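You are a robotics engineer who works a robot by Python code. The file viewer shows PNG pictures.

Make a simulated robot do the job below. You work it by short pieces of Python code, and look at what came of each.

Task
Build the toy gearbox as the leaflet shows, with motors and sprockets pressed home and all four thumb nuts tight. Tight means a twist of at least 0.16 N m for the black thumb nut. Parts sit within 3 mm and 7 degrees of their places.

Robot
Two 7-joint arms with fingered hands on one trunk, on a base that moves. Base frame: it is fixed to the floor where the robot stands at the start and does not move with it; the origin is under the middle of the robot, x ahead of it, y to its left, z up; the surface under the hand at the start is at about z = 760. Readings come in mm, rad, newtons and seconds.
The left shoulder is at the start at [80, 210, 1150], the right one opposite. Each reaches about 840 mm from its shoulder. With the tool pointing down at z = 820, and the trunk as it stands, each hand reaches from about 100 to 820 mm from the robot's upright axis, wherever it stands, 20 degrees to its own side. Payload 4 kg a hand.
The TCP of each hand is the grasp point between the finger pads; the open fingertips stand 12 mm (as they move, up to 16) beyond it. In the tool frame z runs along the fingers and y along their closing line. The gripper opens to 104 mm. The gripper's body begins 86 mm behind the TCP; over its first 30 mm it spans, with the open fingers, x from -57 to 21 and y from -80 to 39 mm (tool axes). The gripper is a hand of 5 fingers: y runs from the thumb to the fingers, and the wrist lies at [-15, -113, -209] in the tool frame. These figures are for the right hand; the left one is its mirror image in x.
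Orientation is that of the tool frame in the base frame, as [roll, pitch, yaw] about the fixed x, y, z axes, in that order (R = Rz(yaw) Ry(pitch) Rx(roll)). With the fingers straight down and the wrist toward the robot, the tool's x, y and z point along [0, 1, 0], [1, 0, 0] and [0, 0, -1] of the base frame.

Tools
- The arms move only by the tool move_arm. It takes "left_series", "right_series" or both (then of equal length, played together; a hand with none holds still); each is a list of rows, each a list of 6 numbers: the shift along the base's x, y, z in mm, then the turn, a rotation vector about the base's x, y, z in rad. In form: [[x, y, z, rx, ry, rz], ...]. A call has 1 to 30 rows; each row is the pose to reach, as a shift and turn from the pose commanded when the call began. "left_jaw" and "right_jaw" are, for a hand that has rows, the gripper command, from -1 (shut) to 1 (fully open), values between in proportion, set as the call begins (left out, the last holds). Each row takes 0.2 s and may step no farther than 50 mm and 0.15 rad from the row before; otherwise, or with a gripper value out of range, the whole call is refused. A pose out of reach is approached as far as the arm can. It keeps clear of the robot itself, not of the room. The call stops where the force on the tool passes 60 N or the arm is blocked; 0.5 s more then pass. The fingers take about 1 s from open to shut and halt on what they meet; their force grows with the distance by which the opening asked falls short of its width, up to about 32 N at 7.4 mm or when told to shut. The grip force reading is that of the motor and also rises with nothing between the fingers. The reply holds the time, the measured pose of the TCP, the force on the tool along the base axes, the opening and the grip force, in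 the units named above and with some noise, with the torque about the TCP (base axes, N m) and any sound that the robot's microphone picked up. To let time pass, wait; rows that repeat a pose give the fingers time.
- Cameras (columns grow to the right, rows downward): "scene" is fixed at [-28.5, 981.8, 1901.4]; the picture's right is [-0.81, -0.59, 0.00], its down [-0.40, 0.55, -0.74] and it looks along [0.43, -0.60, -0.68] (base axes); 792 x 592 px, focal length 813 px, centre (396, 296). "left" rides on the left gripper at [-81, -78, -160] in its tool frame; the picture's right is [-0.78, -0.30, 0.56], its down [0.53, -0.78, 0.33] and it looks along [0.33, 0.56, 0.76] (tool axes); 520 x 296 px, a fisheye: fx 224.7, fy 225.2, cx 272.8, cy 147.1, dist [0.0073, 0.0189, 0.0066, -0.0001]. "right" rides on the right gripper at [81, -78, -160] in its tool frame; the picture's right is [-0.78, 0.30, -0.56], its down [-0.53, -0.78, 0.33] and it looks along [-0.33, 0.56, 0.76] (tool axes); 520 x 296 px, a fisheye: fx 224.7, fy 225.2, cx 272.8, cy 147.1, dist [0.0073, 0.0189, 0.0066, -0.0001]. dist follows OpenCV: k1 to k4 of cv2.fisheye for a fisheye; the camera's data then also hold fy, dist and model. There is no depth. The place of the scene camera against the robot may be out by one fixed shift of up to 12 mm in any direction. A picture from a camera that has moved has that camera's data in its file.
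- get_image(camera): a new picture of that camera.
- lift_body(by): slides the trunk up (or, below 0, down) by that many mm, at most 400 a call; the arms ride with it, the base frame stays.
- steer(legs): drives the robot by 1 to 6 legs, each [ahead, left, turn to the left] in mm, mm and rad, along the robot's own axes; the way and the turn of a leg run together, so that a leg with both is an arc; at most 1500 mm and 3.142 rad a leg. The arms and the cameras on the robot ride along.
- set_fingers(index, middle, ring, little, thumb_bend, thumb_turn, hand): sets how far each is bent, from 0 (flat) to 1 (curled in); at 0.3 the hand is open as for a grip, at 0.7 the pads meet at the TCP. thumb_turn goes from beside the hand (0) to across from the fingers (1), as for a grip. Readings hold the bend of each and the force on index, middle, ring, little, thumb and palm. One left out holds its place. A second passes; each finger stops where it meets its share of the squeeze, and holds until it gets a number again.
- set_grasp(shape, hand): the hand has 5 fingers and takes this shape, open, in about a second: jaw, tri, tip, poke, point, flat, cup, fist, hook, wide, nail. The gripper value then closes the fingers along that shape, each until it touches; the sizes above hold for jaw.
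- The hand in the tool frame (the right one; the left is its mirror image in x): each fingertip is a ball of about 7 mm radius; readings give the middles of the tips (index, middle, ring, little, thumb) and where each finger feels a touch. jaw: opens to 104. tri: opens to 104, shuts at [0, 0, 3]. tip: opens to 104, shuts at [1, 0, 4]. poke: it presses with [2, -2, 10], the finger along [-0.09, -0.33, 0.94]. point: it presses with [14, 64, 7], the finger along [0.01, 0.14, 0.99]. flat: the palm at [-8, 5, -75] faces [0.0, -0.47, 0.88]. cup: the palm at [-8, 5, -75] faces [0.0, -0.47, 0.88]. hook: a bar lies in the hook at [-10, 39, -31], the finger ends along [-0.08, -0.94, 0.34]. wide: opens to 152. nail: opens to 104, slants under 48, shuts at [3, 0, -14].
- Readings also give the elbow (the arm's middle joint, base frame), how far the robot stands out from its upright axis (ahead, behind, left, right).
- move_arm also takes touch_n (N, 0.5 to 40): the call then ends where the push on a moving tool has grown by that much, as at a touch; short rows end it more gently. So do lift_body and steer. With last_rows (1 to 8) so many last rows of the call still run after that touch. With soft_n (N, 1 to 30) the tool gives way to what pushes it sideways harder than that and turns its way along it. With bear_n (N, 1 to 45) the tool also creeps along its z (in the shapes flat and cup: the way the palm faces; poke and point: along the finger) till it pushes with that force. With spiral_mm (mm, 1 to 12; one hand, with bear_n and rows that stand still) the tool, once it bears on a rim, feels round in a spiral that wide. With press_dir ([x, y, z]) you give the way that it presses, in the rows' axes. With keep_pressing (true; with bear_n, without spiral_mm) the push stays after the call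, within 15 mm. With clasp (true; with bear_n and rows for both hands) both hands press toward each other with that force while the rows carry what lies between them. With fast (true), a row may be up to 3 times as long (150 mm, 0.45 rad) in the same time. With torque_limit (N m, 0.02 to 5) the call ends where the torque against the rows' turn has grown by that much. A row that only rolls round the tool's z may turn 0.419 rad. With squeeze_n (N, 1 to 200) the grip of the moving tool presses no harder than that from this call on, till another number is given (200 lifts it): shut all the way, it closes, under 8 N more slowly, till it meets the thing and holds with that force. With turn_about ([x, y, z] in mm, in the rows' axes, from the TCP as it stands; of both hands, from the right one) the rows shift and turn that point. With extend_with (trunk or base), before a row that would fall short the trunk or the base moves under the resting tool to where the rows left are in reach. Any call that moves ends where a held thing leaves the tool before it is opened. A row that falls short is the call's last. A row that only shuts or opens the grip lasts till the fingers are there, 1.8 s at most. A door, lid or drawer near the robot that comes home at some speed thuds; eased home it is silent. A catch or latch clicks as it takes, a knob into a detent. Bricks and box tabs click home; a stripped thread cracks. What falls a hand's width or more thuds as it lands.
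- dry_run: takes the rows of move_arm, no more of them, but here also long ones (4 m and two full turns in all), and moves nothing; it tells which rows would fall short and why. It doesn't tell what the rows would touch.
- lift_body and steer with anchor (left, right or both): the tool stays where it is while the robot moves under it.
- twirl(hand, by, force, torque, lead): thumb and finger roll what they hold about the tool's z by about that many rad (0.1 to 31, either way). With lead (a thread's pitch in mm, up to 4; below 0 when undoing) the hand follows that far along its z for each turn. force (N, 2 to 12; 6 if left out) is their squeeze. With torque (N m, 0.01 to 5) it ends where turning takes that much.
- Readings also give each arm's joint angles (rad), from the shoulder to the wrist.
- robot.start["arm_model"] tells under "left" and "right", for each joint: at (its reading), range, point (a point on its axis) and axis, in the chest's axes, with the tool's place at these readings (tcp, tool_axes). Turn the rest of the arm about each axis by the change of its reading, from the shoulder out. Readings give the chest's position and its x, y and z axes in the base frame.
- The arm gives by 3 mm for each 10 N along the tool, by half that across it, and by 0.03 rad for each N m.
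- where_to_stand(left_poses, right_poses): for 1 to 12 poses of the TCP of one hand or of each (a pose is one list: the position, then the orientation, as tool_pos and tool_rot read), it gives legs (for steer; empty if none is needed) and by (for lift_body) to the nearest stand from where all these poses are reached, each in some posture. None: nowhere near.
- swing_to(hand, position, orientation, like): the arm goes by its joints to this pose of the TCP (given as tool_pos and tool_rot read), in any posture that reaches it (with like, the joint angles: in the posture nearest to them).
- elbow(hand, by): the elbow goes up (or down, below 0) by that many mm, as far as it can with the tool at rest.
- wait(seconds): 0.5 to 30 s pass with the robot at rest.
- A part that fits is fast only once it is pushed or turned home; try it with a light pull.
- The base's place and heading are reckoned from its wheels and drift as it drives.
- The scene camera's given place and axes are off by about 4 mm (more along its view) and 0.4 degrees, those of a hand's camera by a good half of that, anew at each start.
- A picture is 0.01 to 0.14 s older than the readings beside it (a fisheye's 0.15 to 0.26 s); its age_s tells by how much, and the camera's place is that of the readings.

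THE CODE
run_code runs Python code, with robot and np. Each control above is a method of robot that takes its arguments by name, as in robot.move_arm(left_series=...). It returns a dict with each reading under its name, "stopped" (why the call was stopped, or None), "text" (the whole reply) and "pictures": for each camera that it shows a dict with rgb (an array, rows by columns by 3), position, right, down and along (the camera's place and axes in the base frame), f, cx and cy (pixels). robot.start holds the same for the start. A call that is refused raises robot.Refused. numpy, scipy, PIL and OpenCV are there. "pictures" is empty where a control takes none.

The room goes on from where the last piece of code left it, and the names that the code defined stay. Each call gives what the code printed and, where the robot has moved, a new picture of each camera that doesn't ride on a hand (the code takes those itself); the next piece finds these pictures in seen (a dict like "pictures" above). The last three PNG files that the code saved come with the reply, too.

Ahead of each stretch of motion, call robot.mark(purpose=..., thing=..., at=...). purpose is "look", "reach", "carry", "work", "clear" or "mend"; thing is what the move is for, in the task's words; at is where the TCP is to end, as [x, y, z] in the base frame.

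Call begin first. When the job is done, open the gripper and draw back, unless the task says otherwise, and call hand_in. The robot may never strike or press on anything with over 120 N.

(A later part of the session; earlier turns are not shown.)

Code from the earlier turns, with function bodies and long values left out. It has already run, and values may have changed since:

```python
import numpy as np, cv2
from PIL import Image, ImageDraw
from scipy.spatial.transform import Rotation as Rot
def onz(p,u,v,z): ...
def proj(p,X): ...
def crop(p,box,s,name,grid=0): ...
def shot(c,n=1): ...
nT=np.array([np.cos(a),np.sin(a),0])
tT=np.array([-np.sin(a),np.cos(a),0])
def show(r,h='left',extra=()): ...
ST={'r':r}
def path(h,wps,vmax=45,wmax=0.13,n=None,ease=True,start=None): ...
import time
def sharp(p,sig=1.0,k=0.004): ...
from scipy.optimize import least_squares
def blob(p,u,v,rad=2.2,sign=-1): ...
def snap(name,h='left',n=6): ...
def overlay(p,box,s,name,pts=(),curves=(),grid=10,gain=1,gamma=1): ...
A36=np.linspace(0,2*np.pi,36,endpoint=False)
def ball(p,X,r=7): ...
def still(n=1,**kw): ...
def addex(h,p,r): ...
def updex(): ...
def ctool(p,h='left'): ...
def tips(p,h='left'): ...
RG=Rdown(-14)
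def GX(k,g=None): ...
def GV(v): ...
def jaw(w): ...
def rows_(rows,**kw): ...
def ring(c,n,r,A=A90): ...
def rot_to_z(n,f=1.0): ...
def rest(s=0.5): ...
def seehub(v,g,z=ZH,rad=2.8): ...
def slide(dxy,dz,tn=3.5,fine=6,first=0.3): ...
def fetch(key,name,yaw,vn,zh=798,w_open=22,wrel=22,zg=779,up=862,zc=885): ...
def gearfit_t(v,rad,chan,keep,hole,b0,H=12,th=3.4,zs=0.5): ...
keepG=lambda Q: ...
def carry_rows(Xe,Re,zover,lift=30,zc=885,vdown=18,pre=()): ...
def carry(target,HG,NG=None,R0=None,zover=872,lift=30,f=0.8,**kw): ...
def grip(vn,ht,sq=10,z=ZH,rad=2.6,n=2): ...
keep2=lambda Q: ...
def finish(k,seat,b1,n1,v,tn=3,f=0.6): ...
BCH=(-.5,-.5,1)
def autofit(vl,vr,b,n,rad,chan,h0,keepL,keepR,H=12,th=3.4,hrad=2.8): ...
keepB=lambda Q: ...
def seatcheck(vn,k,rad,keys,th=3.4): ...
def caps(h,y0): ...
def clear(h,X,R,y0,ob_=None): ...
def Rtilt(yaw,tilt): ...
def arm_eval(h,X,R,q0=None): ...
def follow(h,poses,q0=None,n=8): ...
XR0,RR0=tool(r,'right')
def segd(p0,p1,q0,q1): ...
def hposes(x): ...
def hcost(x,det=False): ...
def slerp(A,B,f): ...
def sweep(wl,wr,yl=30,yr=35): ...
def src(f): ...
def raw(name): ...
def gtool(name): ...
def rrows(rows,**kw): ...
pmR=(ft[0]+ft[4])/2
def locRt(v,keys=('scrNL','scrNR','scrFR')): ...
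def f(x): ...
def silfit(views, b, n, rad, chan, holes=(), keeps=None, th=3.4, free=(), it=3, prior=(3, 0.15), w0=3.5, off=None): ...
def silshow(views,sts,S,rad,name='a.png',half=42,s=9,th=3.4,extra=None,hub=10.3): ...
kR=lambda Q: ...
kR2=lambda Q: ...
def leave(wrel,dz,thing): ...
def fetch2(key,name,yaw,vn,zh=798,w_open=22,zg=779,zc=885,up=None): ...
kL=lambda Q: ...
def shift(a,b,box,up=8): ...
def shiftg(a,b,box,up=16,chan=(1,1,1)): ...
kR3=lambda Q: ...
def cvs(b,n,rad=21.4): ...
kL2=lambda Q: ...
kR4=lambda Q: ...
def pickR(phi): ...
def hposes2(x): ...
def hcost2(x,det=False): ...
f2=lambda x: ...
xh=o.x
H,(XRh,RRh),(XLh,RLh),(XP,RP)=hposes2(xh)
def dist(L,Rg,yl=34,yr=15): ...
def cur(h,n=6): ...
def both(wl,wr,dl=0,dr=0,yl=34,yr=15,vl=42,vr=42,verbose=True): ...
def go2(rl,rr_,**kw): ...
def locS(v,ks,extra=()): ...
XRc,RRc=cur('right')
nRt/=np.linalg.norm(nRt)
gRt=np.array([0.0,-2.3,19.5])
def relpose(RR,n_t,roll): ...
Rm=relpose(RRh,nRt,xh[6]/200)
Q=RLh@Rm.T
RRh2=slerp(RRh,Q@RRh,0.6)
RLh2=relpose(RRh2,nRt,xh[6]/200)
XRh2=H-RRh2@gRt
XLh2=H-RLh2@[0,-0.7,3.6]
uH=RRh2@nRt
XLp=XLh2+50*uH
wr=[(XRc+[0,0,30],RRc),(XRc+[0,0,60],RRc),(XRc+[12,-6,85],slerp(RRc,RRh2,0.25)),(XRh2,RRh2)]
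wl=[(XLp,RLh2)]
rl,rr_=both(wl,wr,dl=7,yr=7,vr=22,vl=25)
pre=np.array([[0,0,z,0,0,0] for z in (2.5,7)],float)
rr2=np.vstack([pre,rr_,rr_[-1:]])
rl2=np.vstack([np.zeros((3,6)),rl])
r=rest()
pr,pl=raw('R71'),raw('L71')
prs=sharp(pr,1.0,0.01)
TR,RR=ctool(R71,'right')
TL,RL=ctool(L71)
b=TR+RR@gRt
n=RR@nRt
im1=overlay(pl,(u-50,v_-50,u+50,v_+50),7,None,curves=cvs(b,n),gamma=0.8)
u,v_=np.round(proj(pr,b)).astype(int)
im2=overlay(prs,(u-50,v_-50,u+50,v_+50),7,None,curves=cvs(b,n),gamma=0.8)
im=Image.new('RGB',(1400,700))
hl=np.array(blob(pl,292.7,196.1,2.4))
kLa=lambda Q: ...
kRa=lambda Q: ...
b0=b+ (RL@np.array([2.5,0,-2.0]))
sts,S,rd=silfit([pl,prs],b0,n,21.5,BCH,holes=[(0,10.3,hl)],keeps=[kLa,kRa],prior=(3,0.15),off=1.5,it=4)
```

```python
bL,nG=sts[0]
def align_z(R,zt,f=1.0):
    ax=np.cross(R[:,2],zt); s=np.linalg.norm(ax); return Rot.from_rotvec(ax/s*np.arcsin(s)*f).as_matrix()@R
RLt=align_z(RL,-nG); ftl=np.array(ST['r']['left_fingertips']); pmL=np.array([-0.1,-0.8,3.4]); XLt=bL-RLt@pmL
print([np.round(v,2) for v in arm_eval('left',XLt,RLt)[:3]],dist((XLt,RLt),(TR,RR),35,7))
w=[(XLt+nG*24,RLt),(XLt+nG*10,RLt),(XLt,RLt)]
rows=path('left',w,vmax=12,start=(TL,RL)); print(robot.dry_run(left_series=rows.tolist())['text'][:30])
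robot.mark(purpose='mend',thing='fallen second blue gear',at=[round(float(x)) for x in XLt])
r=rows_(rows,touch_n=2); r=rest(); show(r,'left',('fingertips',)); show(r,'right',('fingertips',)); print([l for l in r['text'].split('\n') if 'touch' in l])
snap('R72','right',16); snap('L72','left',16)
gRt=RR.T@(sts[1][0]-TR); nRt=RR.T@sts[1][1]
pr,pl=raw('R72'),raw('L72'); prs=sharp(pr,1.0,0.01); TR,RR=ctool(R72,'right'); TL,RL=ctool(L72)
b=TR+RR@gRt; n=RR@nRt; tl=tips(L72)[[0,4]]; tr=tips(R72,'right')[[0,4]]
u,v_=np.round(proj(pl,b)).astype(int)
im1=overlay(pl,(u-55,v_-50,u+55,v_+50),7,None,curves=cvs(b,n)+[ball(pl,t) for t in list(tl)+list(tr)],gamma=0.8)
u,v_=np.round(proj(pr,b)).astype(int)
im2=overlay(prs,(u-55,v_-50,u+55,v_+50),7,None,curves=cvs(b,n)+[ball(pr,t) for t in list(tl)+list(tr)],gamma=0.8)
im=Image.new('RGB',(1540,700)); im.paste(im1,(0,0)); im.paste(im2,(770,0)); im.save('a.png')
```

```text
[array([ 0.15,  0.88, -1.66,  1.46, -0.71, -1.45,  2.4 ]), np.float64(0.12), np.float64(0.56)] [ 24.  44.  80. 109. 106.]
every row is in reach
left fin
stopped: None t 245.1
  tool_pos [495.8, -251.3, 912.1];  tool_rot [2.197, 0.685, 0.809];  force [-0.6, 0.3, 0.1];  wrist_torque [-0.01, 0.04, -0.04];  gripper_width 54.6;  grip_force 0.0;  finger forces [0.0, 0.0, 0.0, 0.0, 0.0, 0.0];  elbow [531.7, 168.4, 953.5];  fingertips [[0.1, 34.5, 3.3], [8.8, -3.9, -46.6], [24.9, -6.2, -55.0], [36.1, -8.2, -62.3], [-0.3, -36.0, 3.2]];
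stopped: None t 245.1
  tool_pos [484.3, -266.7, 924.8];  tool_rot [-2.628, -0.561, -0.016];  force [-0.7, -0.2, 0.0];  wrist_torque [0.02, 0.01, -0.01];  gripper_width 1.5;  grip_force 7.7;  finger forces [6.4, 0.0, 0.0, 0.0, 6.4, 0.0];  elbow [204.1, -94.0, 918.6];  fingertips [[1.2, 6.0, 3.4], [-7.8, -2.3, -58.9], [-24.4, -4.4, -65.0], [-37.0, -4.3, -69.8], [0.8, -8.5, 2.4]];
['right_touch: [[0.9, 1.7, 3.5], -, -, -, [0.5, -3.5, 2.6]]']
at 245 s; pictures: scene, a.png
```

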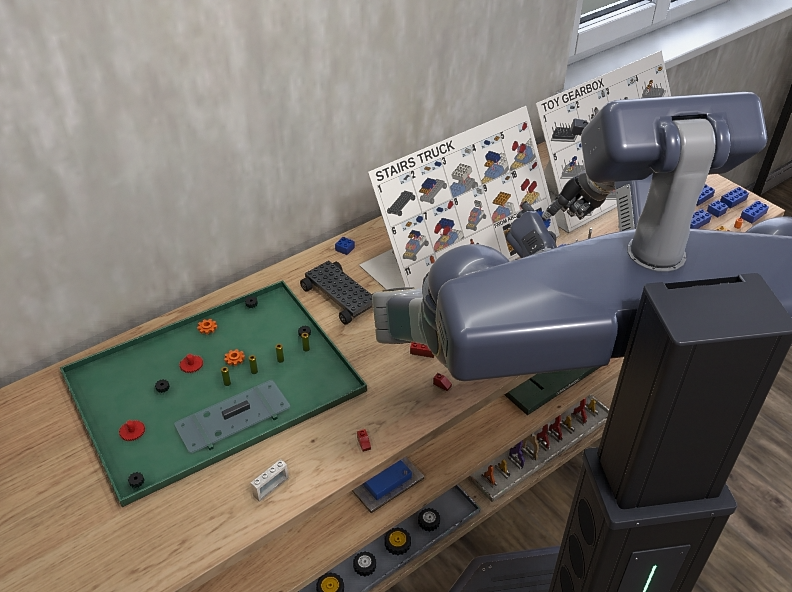

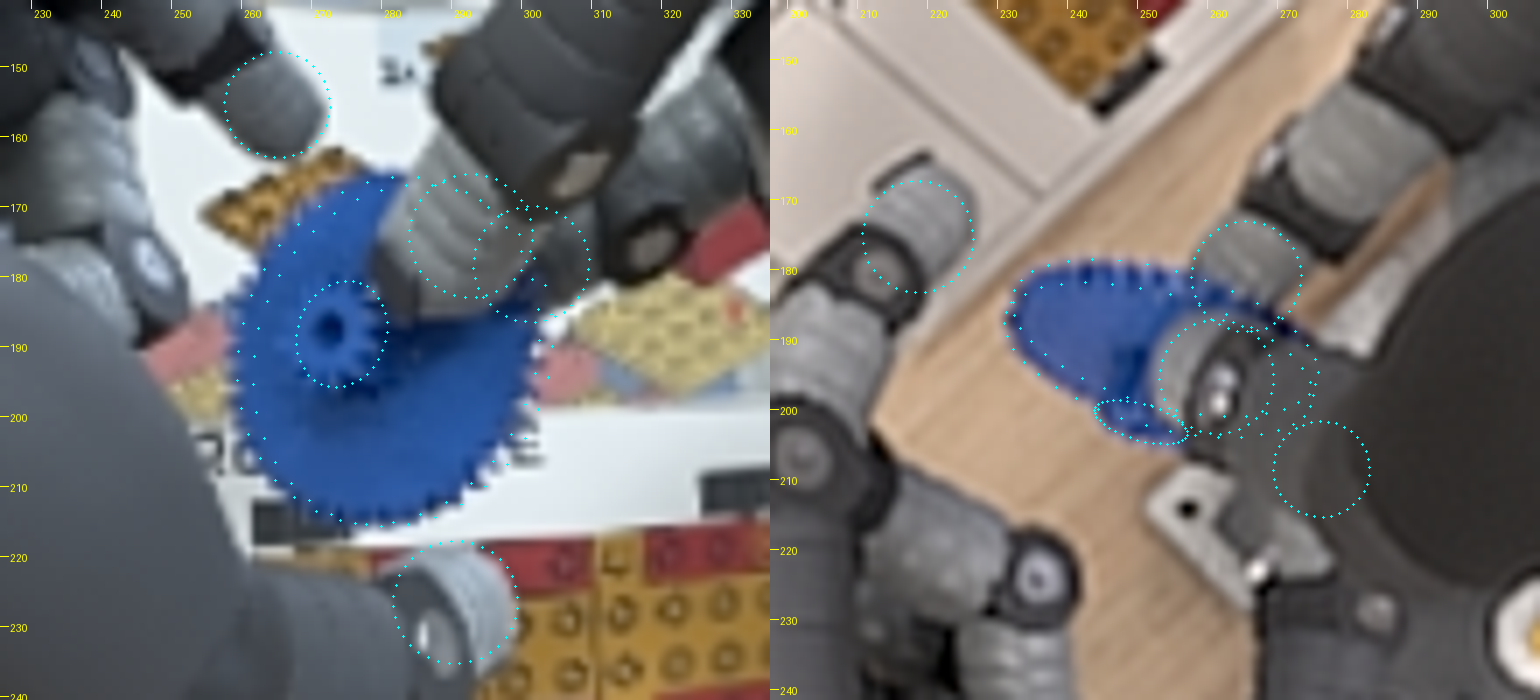

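```python
hl=np.array(blob(pl,272.8,187.4,2.6)); print(hl)
kLa=lambda Q:~((Q[:,0]>281)&(Q[:,1]<188))
for off in (0.7,2.0):
    sts,S,rd=silfit([pl,prs],b,n,21.45,BCH,holes=[(0,10.3,hl)],keeps=[kLa,kRa],prior=(3,0.15),off=off,it=3)
    print('in left',RL.T@(sts[0][0]-TL),RL.T@sts[0][1],'in right',RR.T@(sts[1][0]-TR),RR.T@sts[1][1])
silshow([pl,prs],sts,S,rd,half=36,s=10,extra=[[ring(s_[0]+10.3*s_[1],s_[1],6.3,A36)] for s_ in sts])
```

```text
[272.903 187.265]
silfit [ 0.16  1.31  0.87  0.78 -0.11 -0.02 -0.84 -1.51 -0.25] sd [1.01 0.59 0.52 1.27 0.97 0.16 0.98 0.65 0.76] cost 4.3
in left [-1.647 -2.633  4.062] [ 0.     0.007 -1.   ] in right [ 0.148 -1.581 21.471] [-0.039 -0.995 -0.089]
silfit [ 0.65  1.05  0.64  0.43 -0.03  0.03 -1.33 -1.29 -0.33] sd [1.25 0.73 0.64 1.25 1.01 0.19 1.3  0.84 1.93] cost 2.7
in left [-1.384 -2.39   4.547] [-0.002  0.005 -1.   ] in right [-0.017 -1.41  21.685] [-0.042 -0.995 -0.091]
at 245 s; pictures: a.png
```

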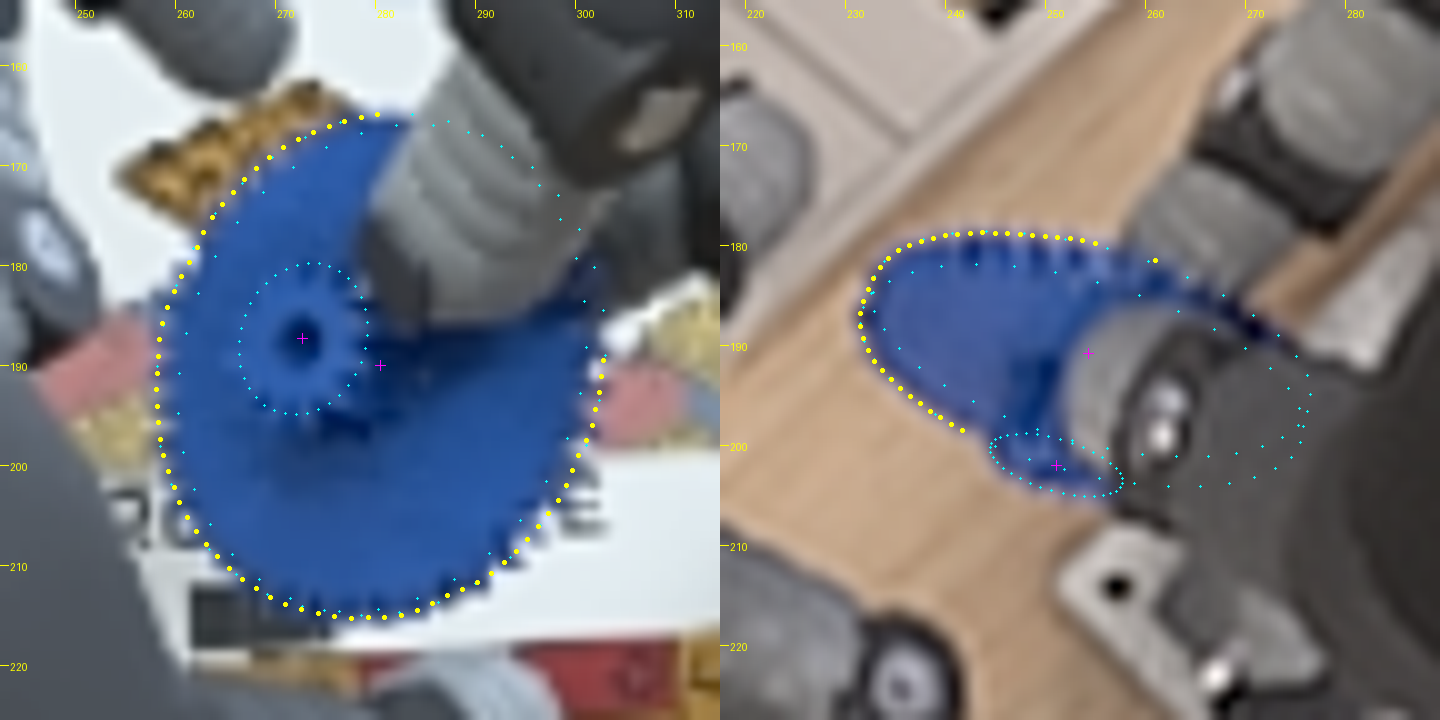

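```python
d=RL@np.array([-1.3,-1.7,0.9]); r=rows_([d,d]); 
r=still(2,left_jaw=-1,squeeze_n=8); r=rest(); show(r,'left',('fingertips',)); show(r,'right',('fingertips',)); print([l for l in r['text'].split('\n') if 'touch' in l])
snap('R73','right',12); snap('L73','left',12)
pr,pl=raw('R73'),raw('L73'); prs=sharp(pr,1.0,0.01); TR,RR=ctool(R73,'right'); TL,RL=ctool(L73)
hl=np.array(blob(pl,270.5,186.5,2.6)); print(hl)
kLb=lambda Q:~((Q[:,0]>278)&(Q[:,1]<187))&(np.hypot(Q[:,0]-268,Q[:,1]-165)>10)&(np.hypot(Q[:,0]-287,Q[:,1]-216)>11)
kRb=lambda Q:kRa(Q)&(Q[:,0]>237)
sts,S,rd=silfit([pl,prs],TL+RL@[-0.2,-0.8,3.4],-RL[:,2],21.45,BCH,holes=[(0,10.3,hl)],keeps=[kLb,kRb],prior=(1.5,0.15),off=1.2,it=3)
print('in left',RL.T@(sts[0][0]-TL),RL.T@sts[0][1])
silshow([pl,prs],sts,S,rd,half=40,s=9)
```

```text
stopped: None t 247.7
  tool_pos [493.4, -252.2, 911.9];  tool_rot [2.198, 0.685, 0.809];  force [0.4, 0.0, -0.7];  wrist_torque [0.03, 0.02, -0.02];  gripper_width 35.5;  grip_force 7.6;  finger forces [6.9, 0.0, 0.1, 0.0, 7.3, 0.0];  elbow [531.5, 165.5, 955.3];  fingertips [[-0.2, 24.1, 4.0], [9.7, -4.3, -56.6], [25.4, -5.9, -64.6], [36.8, -6.5, -70.3], [-0.1, -27.7, 2.3]];
stopped: None t 247.7
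  tool_pos [484.3, -266.7, 925.1];  tool_rot [-2.628, -0.561, -0.016];  force [-0.2, 0.0, 0.7];  wrist_torque [-0.02, 0.0, 0.01];  gripper_width 1.5;  grip_force 7.9;  finger forces [6.2, 0.1, 0.1, 0.0, 6.6, 0.0];  elbow [205.2, -91.9, 919.0];  fingertips [[1.2, 6.0, 3.4], [-7.8, -2.3, -58.9], [-24.4, -4.4, -65.0], [-37.0, -4.3, -69.8], [0.2, -7.7, 2.8]];
['left_touch: [[-0.3, 20.2, 2.6], -, -, -, [0.0, -22.7, 2.4]]', 'right_touch: [[1.6, 0.9, 2.8], -, -, -, [0.5, -2.6, 3.3]]']
[270.448 186.167]
silfit [ 0.15  0.13 -0.02 -5.31 -0.43 -0.15 -2.01 -1.89 -0.29] sd [0.99 0.57 0.5  1.29 1.24 0.2  1.13 0.66 1.23] cost 4.2
in left [-0.035 -0.696  3.356] [-0.046 -0.026 -0.999]
at 248 s; pictures: scene, a.png
```

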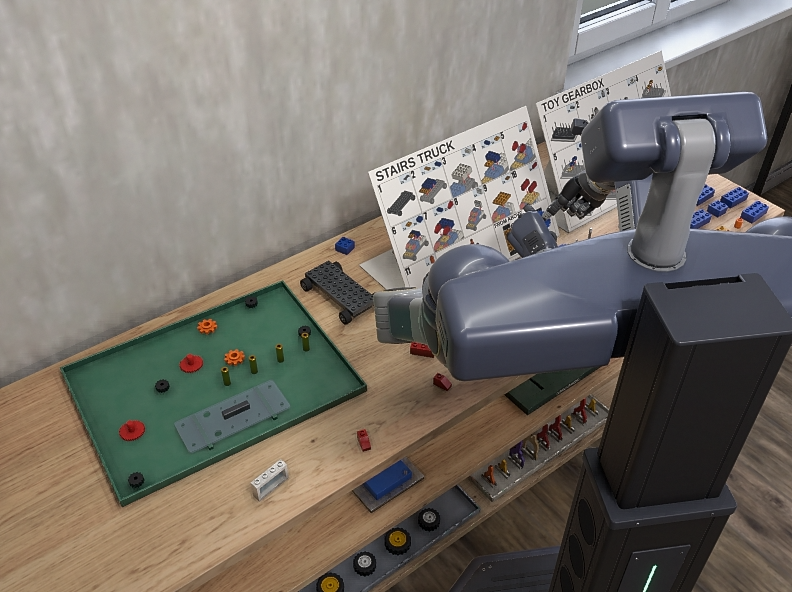

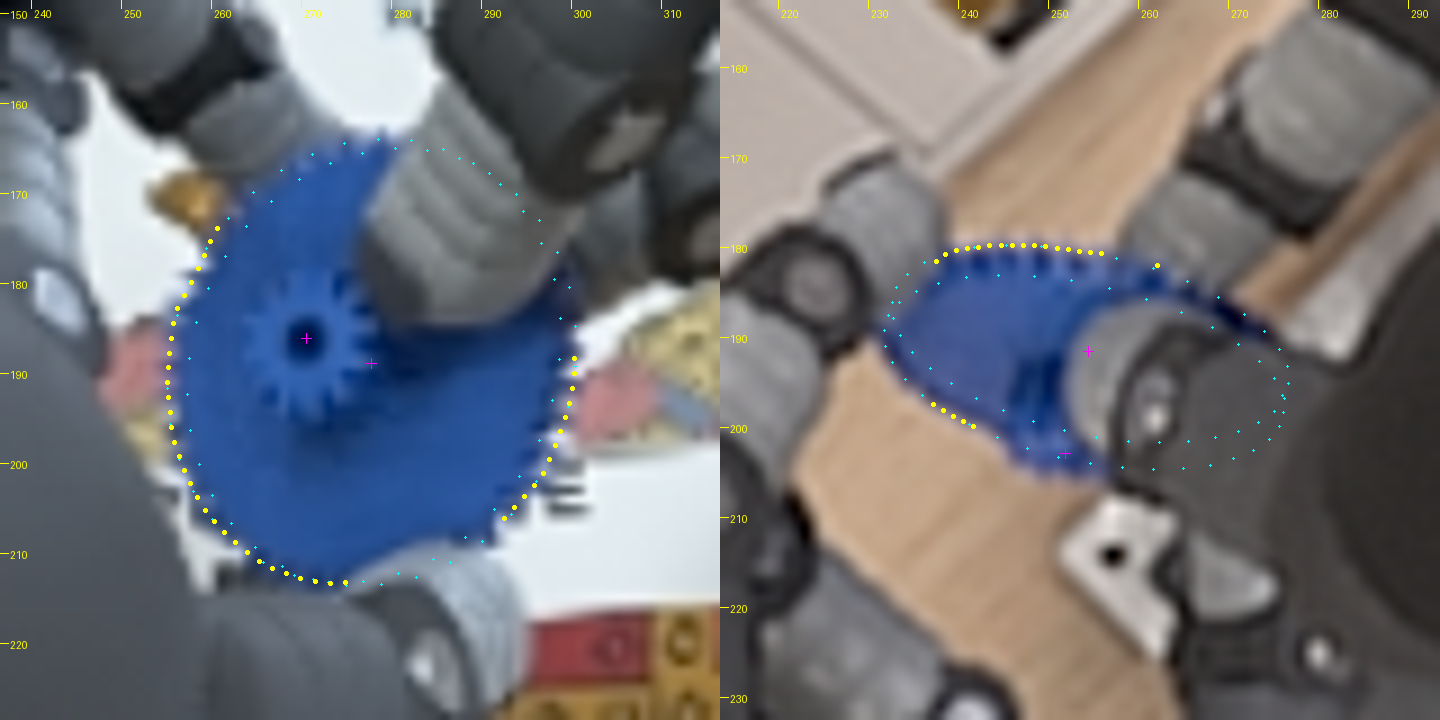

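```python
r=rrows([[0,0,0]]*2,right_jaw=jaw(22)); show(r,'left',('fingertips',)); print([l for l in r['text'].split('\n') if 'touch' in l])
time.sleep(0.2); snap('R74','right',12); snap('L74','left',12)
pr,pl=raw('R74'),raw('L74'); prs=sharp(pr,1.0,0.01); TR,RR=ctool(R74,'right'); TL,RL=ctool(L74)
hl=np.array(blob(pl,270.5,186.5,2.6)); print(hl)
kLb=lambda Q:~((Q[:,0]>270)&(Q[:,1]<184))&(np.hypot(Q[:,0]-268,Q[:,1]-165)>10)&(np.hypot(Q[:,0]-287,Q[:,1]-216)>11)
kRb=lambda Q:((Q[:,0]>237)&(Q[:,0]<274)&(Q[:,1]<191))|((Q[:,0]>232)&(Q[:,0]<243)&(Q[:,1]>190))
sts,S,rd=silfit([pl,prs],TL+RL@[-0.15,-1.2,2.6],-RL[:,2],21.45,BCH,holes=[(0,10.3,hl)],keeps=[kLb,kRb],prior=(0.7,0.15),off=1.5,it=3)
print('in left',RL.T@(sts[0][0]-TL),RL.T@sts[0][1])
silshow([pl,prs],sts,S,rd,half=40,s=9)
NG=RL.T@sts[0][1]; HG=RL.T@(sts[0][0]-TL)-1.7*NG
Re=rot_to_z(RG@NG,0.9)@RG; Xe=GX('pinbN')+[0,0,5]-Re@HG
wr=[(TR-RR[:,2]*35,RR),(TR-RR[:,2]*60+[-45,-35,-10],slerp(RR,RR0,0.3)),(np.array([300,-375,900]),slerp(RR,RR0,0.75)),(np.array([236.2,-380.5,829.0]),RR0)]
wl=[(TL*0.55+Xe*0.45+[0,0,22],slerp(RL,Re,0.5)),(Xe+[4,3,35],slerp(RL,Re,0.95)),(Xe+[0,0,14],Re),(Xe,Re)]
rl,rr_=both(wl,wr,dl=6,yl=26,yr=30,vr=36,vl=20)
```

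```text
stopped: stopped in row 2 (left hand): the held thing left the tool; the commanded pose is now the measured one t 249.2
  tool_pos [493.3, -252.1, 912.1];  tool_rot [2.198, 0.685, 0.811];  force [-0.1, -0.2, 0.0];  wrist_torque [-0.01, 0.01, 0.03];  gripper_width 12.5;  grip_force 0.0;  finger forces [0.1, 0.0, 0.0, 0.0, 0.0, 0.1];  elbow [531.5, 165.5, 955.3];  fingertips [[-0.3, 11.6, 3.4], [8.6, -2.5, -47.7], [25.1, -7.7, -55.6], [36.4, -9.5, -61.9], [0.1, -13.5, 2.5]];
  >> right joints allow a turn about the tool's z of: [1.745, -2.793]
  >> heard: thud
  >> stopped in row 2 (left hand): the held thing left the tool; the commanded pose is now the measured one
[]
[274.588 184.81 ]
silfit [-0.38 -0.89  0.34 16.87 -2.24  1.87  2.05  1.04  0.01] sd [0.71 0.44 0.6  2.71 1.38 0.55 1.68 0.54 1.48] cost 60.6
in left [-1.063 -1.25   3.056] [ 0.126  0.111 -0.986]
[ 494. -250.  911.] [ 476. -275.  940.] [ 29.  49.  87. 108. 110.]
[ 494. -250.  911.] [ 455. -295.  954.] [ 55.  49.  98. 108. 110.]
[ 494. -250.  911.] [ 434. -314.  958.] [ 71.  49. 104. 108. 110.]
[ 494. -250.  911.] [ 414. -329.  959.] [ 89.  49. 106. 108. 110.]
[ 494. -250.  911.] [ 386. -344.  954.] [111.  49. 102. 108. 110.]
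[ 494. -250.  911.] [ 358. -357.  941.] [124.  49.  91. 108. 110.]
[ 489. -253.  911.] [ 331. -368.  923.] [109.  52.  85. 121. 112.]
[ 481. -257.  910.] [ 304. -374.  903.] [ 81.  51.  85. 125. 116.]
[ 472. -263.  908.] [ 279. -378.  881.] [ 71.  50.  93. 101. 120.]
[ 462. -268.  906.] [ 256. -380.  856.] [ 85.  51. 105.  74. 124.]
[ 452. -273.  904.] [ 242. -380.  837.] [ 98.  51. 117.  54. 128.]
[ 441. -279.  901.] [ 236. -380.  829.] [ 94.  47. 122.  45. 133.]
[ 429. -285.  897.] [ 236. -380.  829.] [ 85.  44. 122.  45. 138.]
[ 417. -292.  892.] [ 236. -380.  829.] [ 78.  41. 122.  45. 143.]
[ 406. -298.  883.] [ 236. -380.  829.] [ 75.  36. 122.  45. 145.]
[ 400. -302.  864.] [ 236. -380.  829.] [ 66.  23. 122.  45. 139.]
[ 400. -303.  851.] [ 236. -380.  829.] [ 58.  15. 122.  45. 133.]
[ 400. -303.  845.] [ 236. -380.  829.] [ 54.  13. 122.  45. 130.]
every row is in reach
at 250 s; pictures: scene, a.png
```

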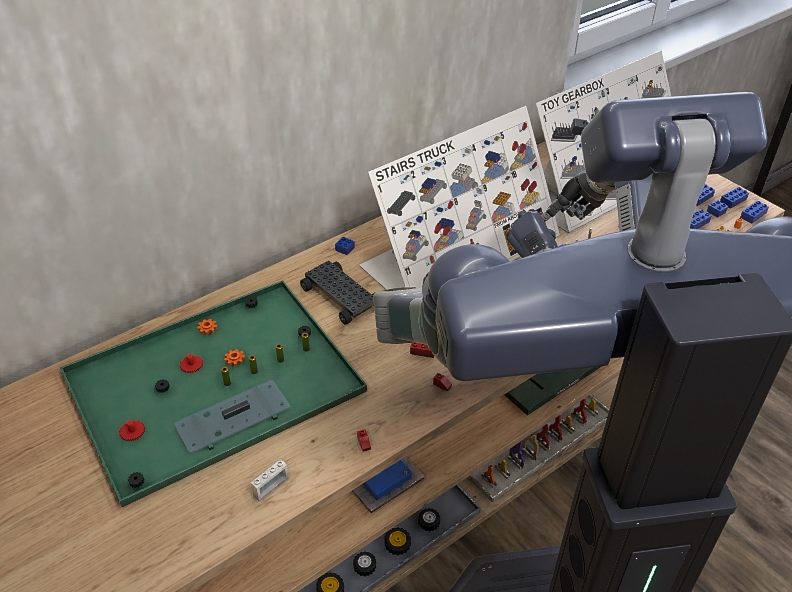

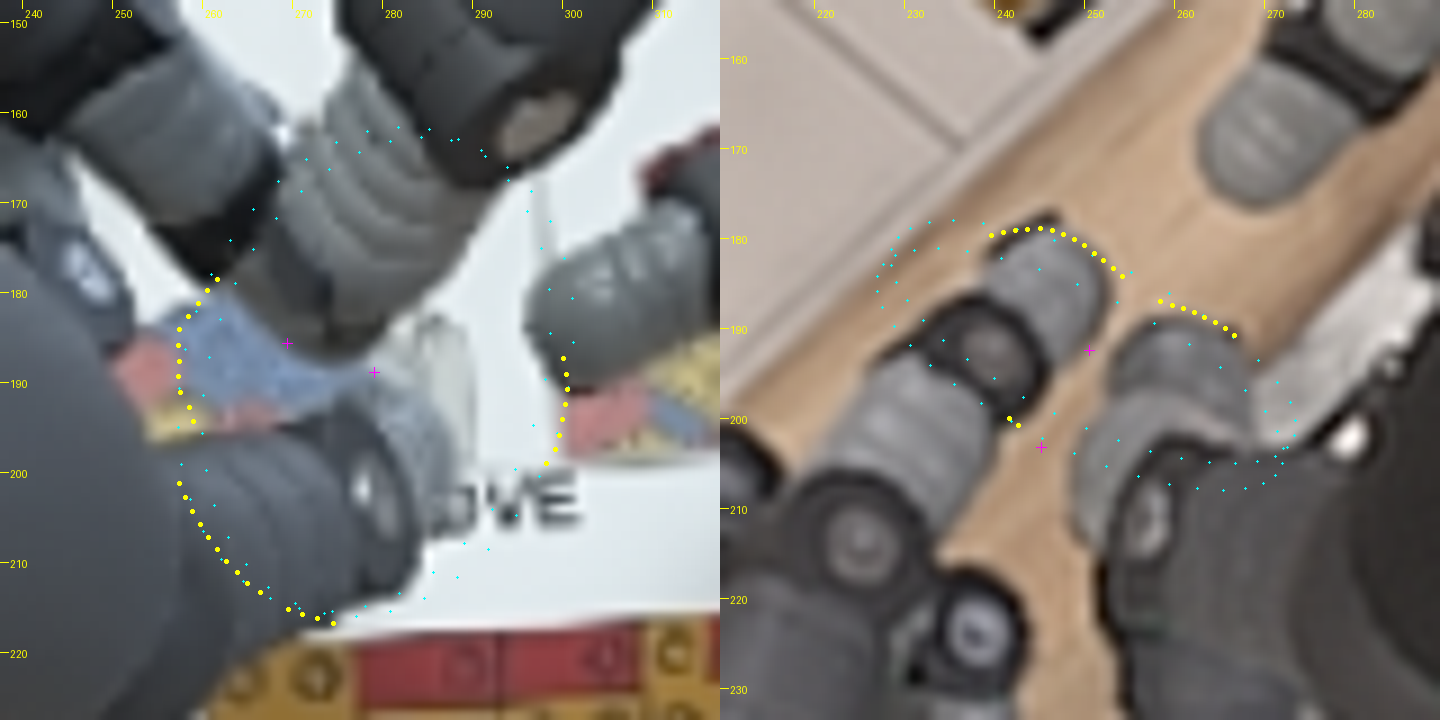

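```python
Image.fromarray(np.clip(np.vstack([L74['rgb'],R74['rgb']]),0,255).astype(np.uint8)).resize((1300,1480),Image.BICUBIC).save('a.png')
s=shot('scene',6); crop(s,(380,130,792,420),3,'b.png')
```

```text
at 250 s; pictures: a.png, b.png
```

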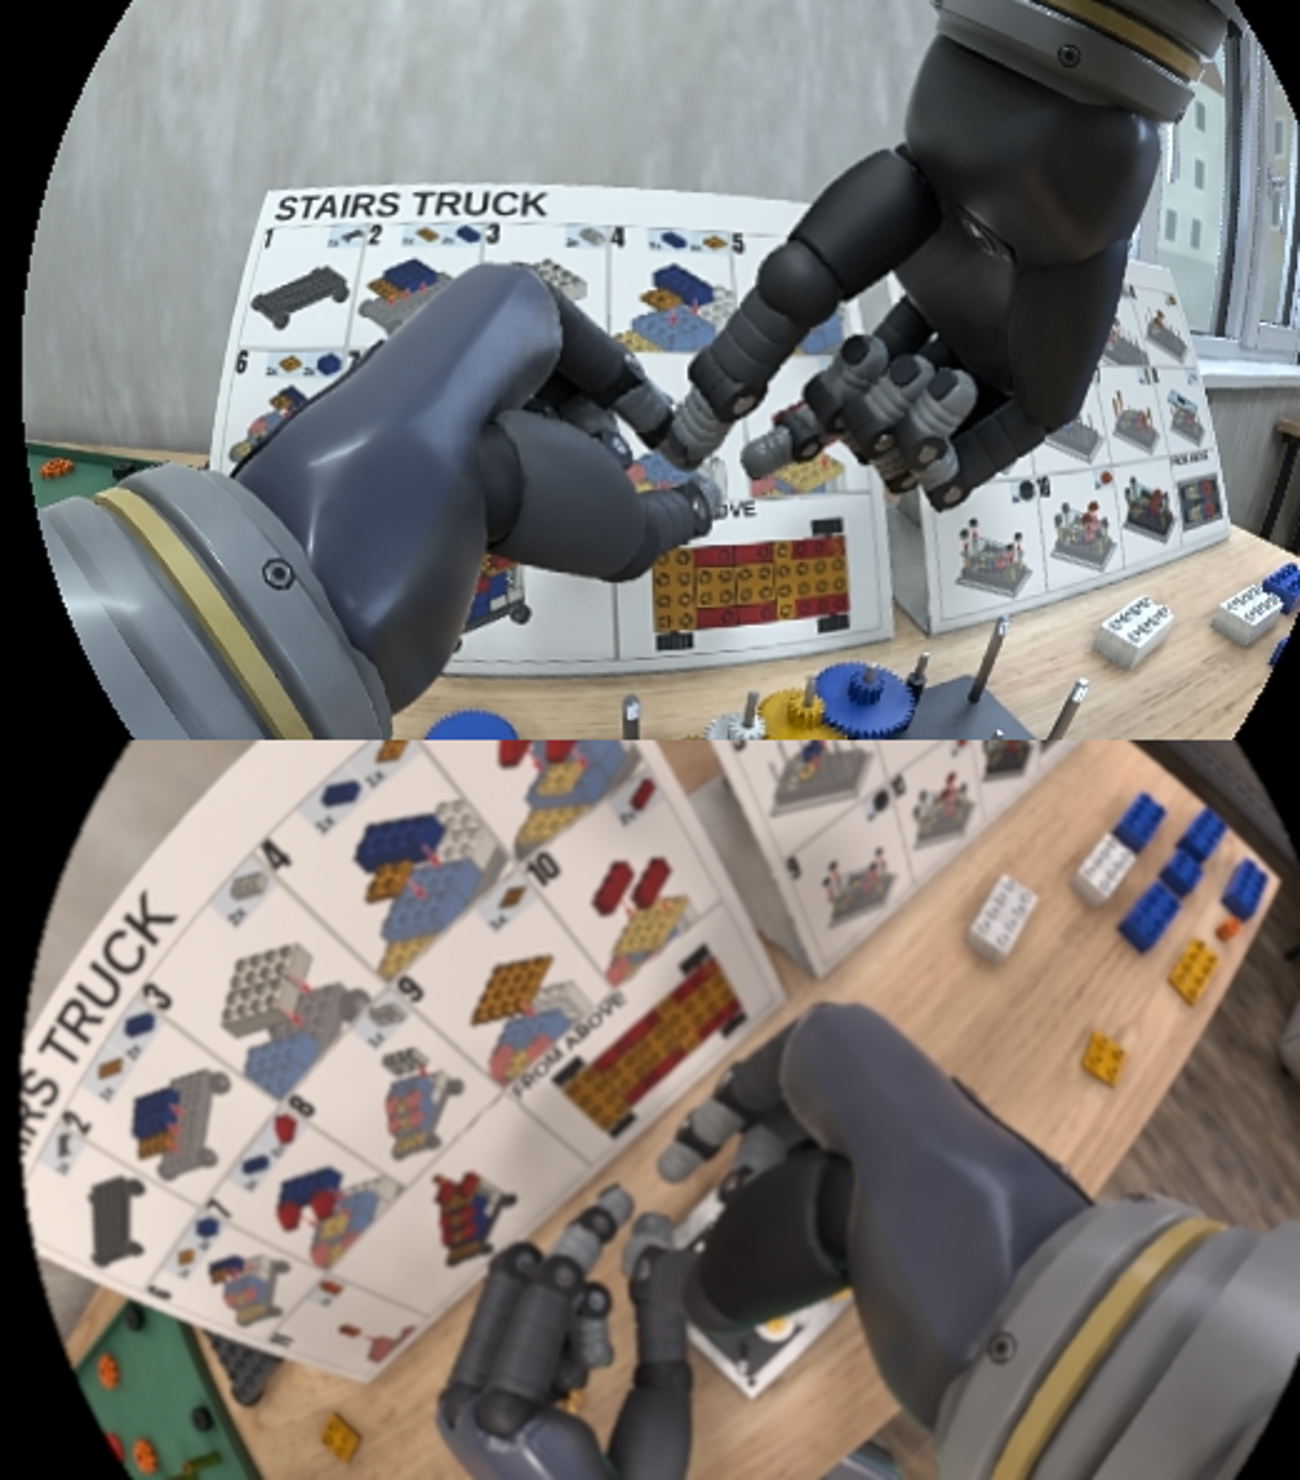

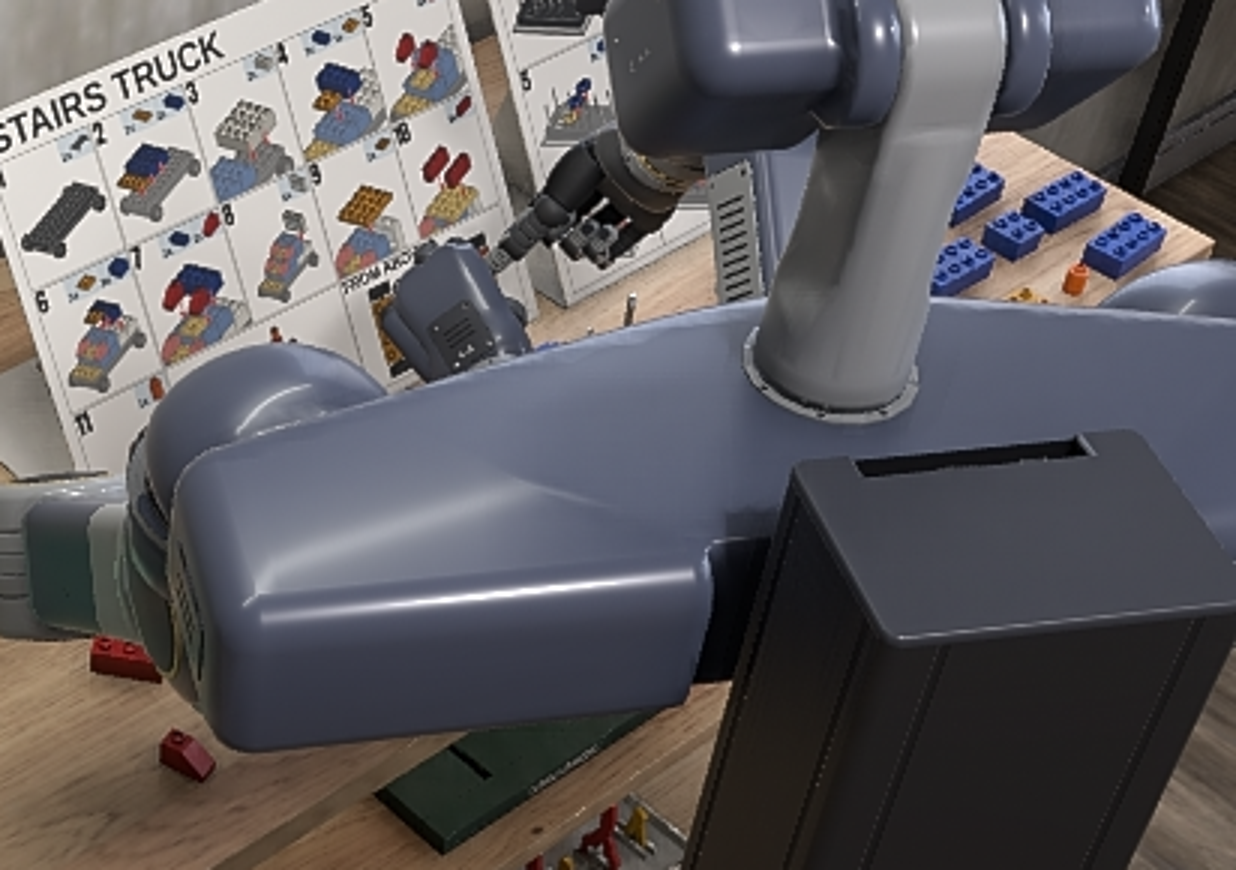

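```python
pl=raw('L74'); overlay(pl,(160,270,220,296),18,'a.png',gamma=0.8,grid=5)
for z in (763.4,772):
    P=np.array([onz(pl,*uv,z) for uv in ((171,295),(176,288.5),(189,284.3),(201,287.5),(206.5,294.5))])
    o=least_squares(lambda x:np.linalg.norm(P[:,:2]-x[:2],axis=1)-x[2],np.r_[P[:,:2].mean(0)-[10,0],21]); print(z,o.x, np.r_[o.x[:2],0]@nT, np.r_[o.x[:2],0]@tT)
print(proj(raw('R74'),np.r_[o.x[:2],772]))
```

```text
763.4 [ 531.732 -166.717   21.744] 557.1853626304031 -8.83113404740651
772 [ 524.253 -166.605   20.893] 549.9821495630072 -10.848170631528761
[227.022 228.935]
at 250 s; pictures: a.png
```

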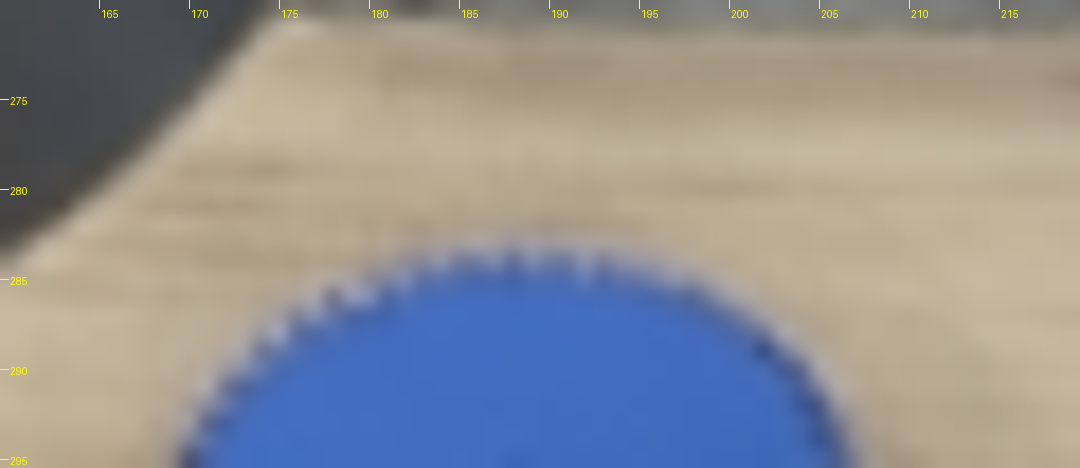

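```python
TRo,RRh=ctool(R56,'right'); TLo,RLh=ctool(L57); nR=np.array([0.245,-0.02,0.97]); nR/=np.linalg.norm(nR); hR=np.array([0.8,0,3.4])
H=TRo+RRh@hR; uH=-RLh[:,2]; XLp=TLo+uH*66+RLh[:,0]*-12; print(H,XLp)
GC=np.array([524.5,-166.6,770.3])
for yaw in (10,25,40,55):
    RP=Rtilt(yaw,-12); XP=GC-RP@pmR
    print(yaw,dist((XLp,RLh),(XP,RP),35,35),dist((XLp,RLh),(XP+[0,0,55],RP),35,35),[np.round(v,2) for v in arm_eval('right',XP,RP)[1:3]],round(np.linalg.norm(Rot.from_matrix(RRh@RP.T).as_rotvec()),2),round(np.linalg.norm(Rot.from_matrix(RR@RP.T).as_rotvec()),2))
```

```text
[ 442.728 -155.228  948.678] [483.971 -98.126 939.59 ]
10 [ -0. 128.  35.   3.  19.] [ -4. 128.  41.  58.  46.] [np.float64(0.01), np.float64(0.79)] 1.41 1.84
25 [  9. 128.  21.   3.  24.] [ -3. 128.  31.  58.  51.] [np.float64(0.01), np.float64(0.73)] 1.33 2.06
40 [ 15. 128.  10.   3.  30.] [ -4. 128.  25.  58.  57.] [np.float64(0.03), np.float64(0.64)] 1.31 2.29
55 [ 21. 128.   6.   3.  37.] [ -4. 128.  23.  58.  64.] [np.float64(0.05), np.float64(0.53)] 1.32 2.52
at 250 s; pictures: none, as the robot has not moved
```

```python
RP=Rtilt(25,-12); XP=GC-RP@pmR; XRa=XP+[0,0,45]
XLw=XLp+uH*60+[0,20,-5]; print(XLw,dist((XLw,RLh),(XP,RP),35,35),dist((XLw,RLh),(XRa,RP),35,35),[np.round(v,2) for v in arm_eval('left',XLw,RLh)[:3]])
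TL,RL=cur('left'); TR,RR=cur('right')
wl=[(TL-RL[:,2]*40,RL),(np.array([490,-120,935]),slerp(RL,RLh,0.45)),(XLw,RLh)]
wr=[(TR-RR[:,2]*12,RR),(np.array([500,-235,905]),slerp(RR,RP,0.45)),(XRa+[-3,-10,30],slerp(RR,RP,0.92)),(XRa,RP)]
rl,rr_=both(wl,wr,dr=3,yl=35,yr=35,vl=36,vr=25)
```

```text
[516.41  -30.517 917.824] [ 68. 182.  21.   3.  24.] [ 61. 182.  30.  48.  46.] [array([ 1.76,  0.8 , -2.18,  1.8 , -0.34,  0.44,  3.  ]), np.float64(0.03), np.float64(0.0)]
[ 487. -235.  921.] [ 483. -267.  925.] [ 18.  51.  74. 117. 108.]
[ 481. -204.  931.] [ 483. -267.  925.] [ 29.  62.  74. 128. 108.]
[ 482. -179.  933.] [ 483. -267.  925.] [ 48.  75.  74. 135. 108.]
[ 484. -164.  934.] [ 478. -273.  933.] [ 67.  84.  80. 138. 115.]
[ 485. -152.  934.] [ 481. -268.  930.] [ 72.  94.  81. 139. 111.]
[ 487. -141.  935.] [ 484. -264.  927.] [ 78. 104.  82. 139. 106.]
[ 488. -130.  935.] [ 487. -259.  923.] [ 87. 115.  81. 138. 102.]
[ 490. -117.  935.] [ 489. -254.  920.] [ 95. 127.  75. 135.  98.]
[ 493. -103.  934.] [ 492. -249.  916.] [105. 141.  70. 130.  94.]
[496. -90. 933.] [ 495. -244.  912.] [114. 149.  64. 124.  91.]
[499. -77. 931.] [ 498. -238.  908.] [122. 156.  59. 115.  87.]
[503. -64. 929.] [ 501. -233.  903.] [130. 163.  53. 106.  83.]
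[507. -52. 925.] [ 504. -226.  898.] [137. 169.  48.  94.  80.]
[512. -41. 922.] [ 507. -219.  893.] [143. 176.  43.  82.  77.]
[515. -34. 919.] [ 510. -211.  888.] [145. 181.  38.  73.  75.]
[516. -31. 918.] [ 513. -204.  882.] [138. 182.  34.  69.  72.]
[516. -31. 918.] [ 516. -196.  874.] [122. 182.  30.  69.  69.]
[516. -31. 918.] [ 518. -188.  866.] [107. 182.  28.  69.  65.]
[516. -31. 918.] [ 521. -180.  856.] [ 91. 182.  28.  69.  61.]
[516. -31. 918.] [ 523. -173.  842.] [ 75. 182.  30.  69.  56.]
[516. -31. 918.] [ 525. -168.  826.] [ 66. 182.  30.  54.  49.]
[516. -31. 918.] [ 525. -166.  819.] [ 61. 182.  30.  48.  46.]
every row is in reach
at 250 s; pictures: scene
```

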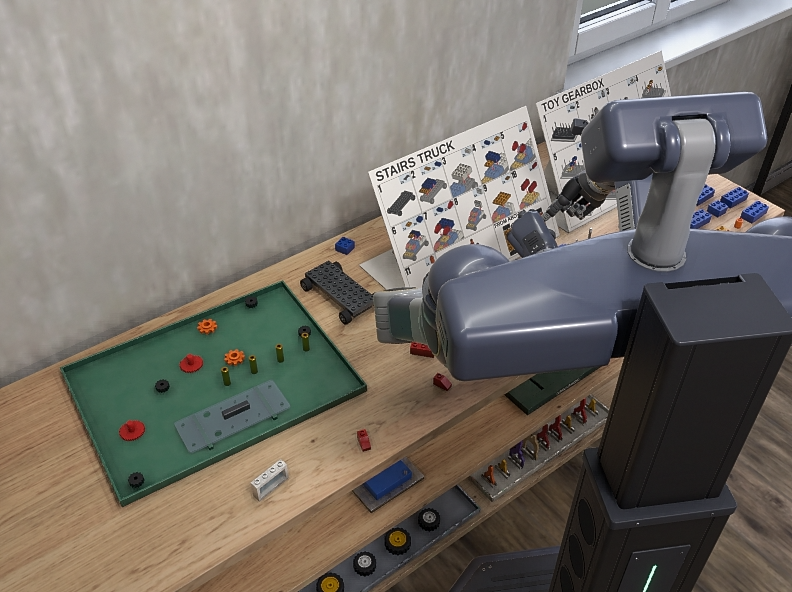

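```python
XLw=np.array([505.,-50,928]); print(dist((XLw,RLh),(XP,RP),35,35),dist((XLw,RLh),(XRa,RP),35,35),dist((XLw,RLh),(XRa+[-10,0,40],RP),35,35))
wl=[(TL-RL[:,2]*40,RL),(np.array([488,-130,935]),slerp(RL,RLh,0.45)),(XLw,RLh)]
rl,rr_=both(wl,wr,dr=2,yl=35,yr=35,vl=36,vr=25,verbose=False)
robot.mark(purpose='mend',thing='fallen second blue gear',at=[round(float(x)) for x in XP])
r=go2(rl,rr_,left_jaw=jaw(56),right_jaw=jaw(56)); r=rest(); show(r,'left',('fingertips',)); show(r,'right',('fingertips',))
snap('R75','right',16); snap('L75','left',16); addex('right',R75,r); addex('left',L75,r); updex()
Image.fromarray(np.clip(np.vstack([L75['rgb'],R75['rgb']]),0,255).astype(np.uint8)).resize((1040,1184),Image.BICUBIC).save('b.png')
pr=raw('R75'); u,v_=np.round(proj(pr,GC)).astype(int); dn=np.array([0,0,-1.])
overlay(sharp(pr,1.0,0.01),(u-45,v_-45,u+45,v_+45),9,'a.png',curves=cvs(GC,dn),gamma=0.8)
```

```text
[ 53. 166.  21.   3.  24.] [ 40. 166.  30.  48.  46.] [ 44. 166.  35.  79.  74.]
every row is in reach
stopped: None t 255.5
  tool_pos [505.4, -50.8, 929.7];  tool_rot [-0.929, 1.093, 3.134];  force [-0.5, -0.2, -0.6];  wrist_torque [0.04, 0.03, 0.02];  gripper_width 55.9;  grip_force 0.0;  finger forces [0.1, 0.0, 0.0, 0.0, 0.0, 0.0];  elbow [478.1, 475.7, 953.9];  fingertips [[0.4, 35.0, 4.6], [9.5, -4.5, -46.8], [25.5, -7.0, -55.3], [35.9, -8.0, -62.1], [0.3, -36.3, 2.5]];
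stopped: None t 255.5
  tool_pos [526.0, -163.1, 820.9];  tool_rot [3.141, 0.204, 2.007];  force [0.6, 0.1, -0.2];  wrist_torque [-0.05, -0.03, 0.0];  gripper_width 55.2;  grip_force 0.0;  finger forces [0.0, 0.0, 0.1, 0.0, 0.1, 0.1];  elbow [160.4, -92.7, 889.8];  fingertips [[-0.7, 35.0, 4.7], [-8.7, -4.4, -47.1], [-25.8, -6.9, -54.7], [-36.2, -9.0, -62.0], [-0.1, -35.8, 2.5]];
at 256 s; pictures: scene, b.png, a.png
```

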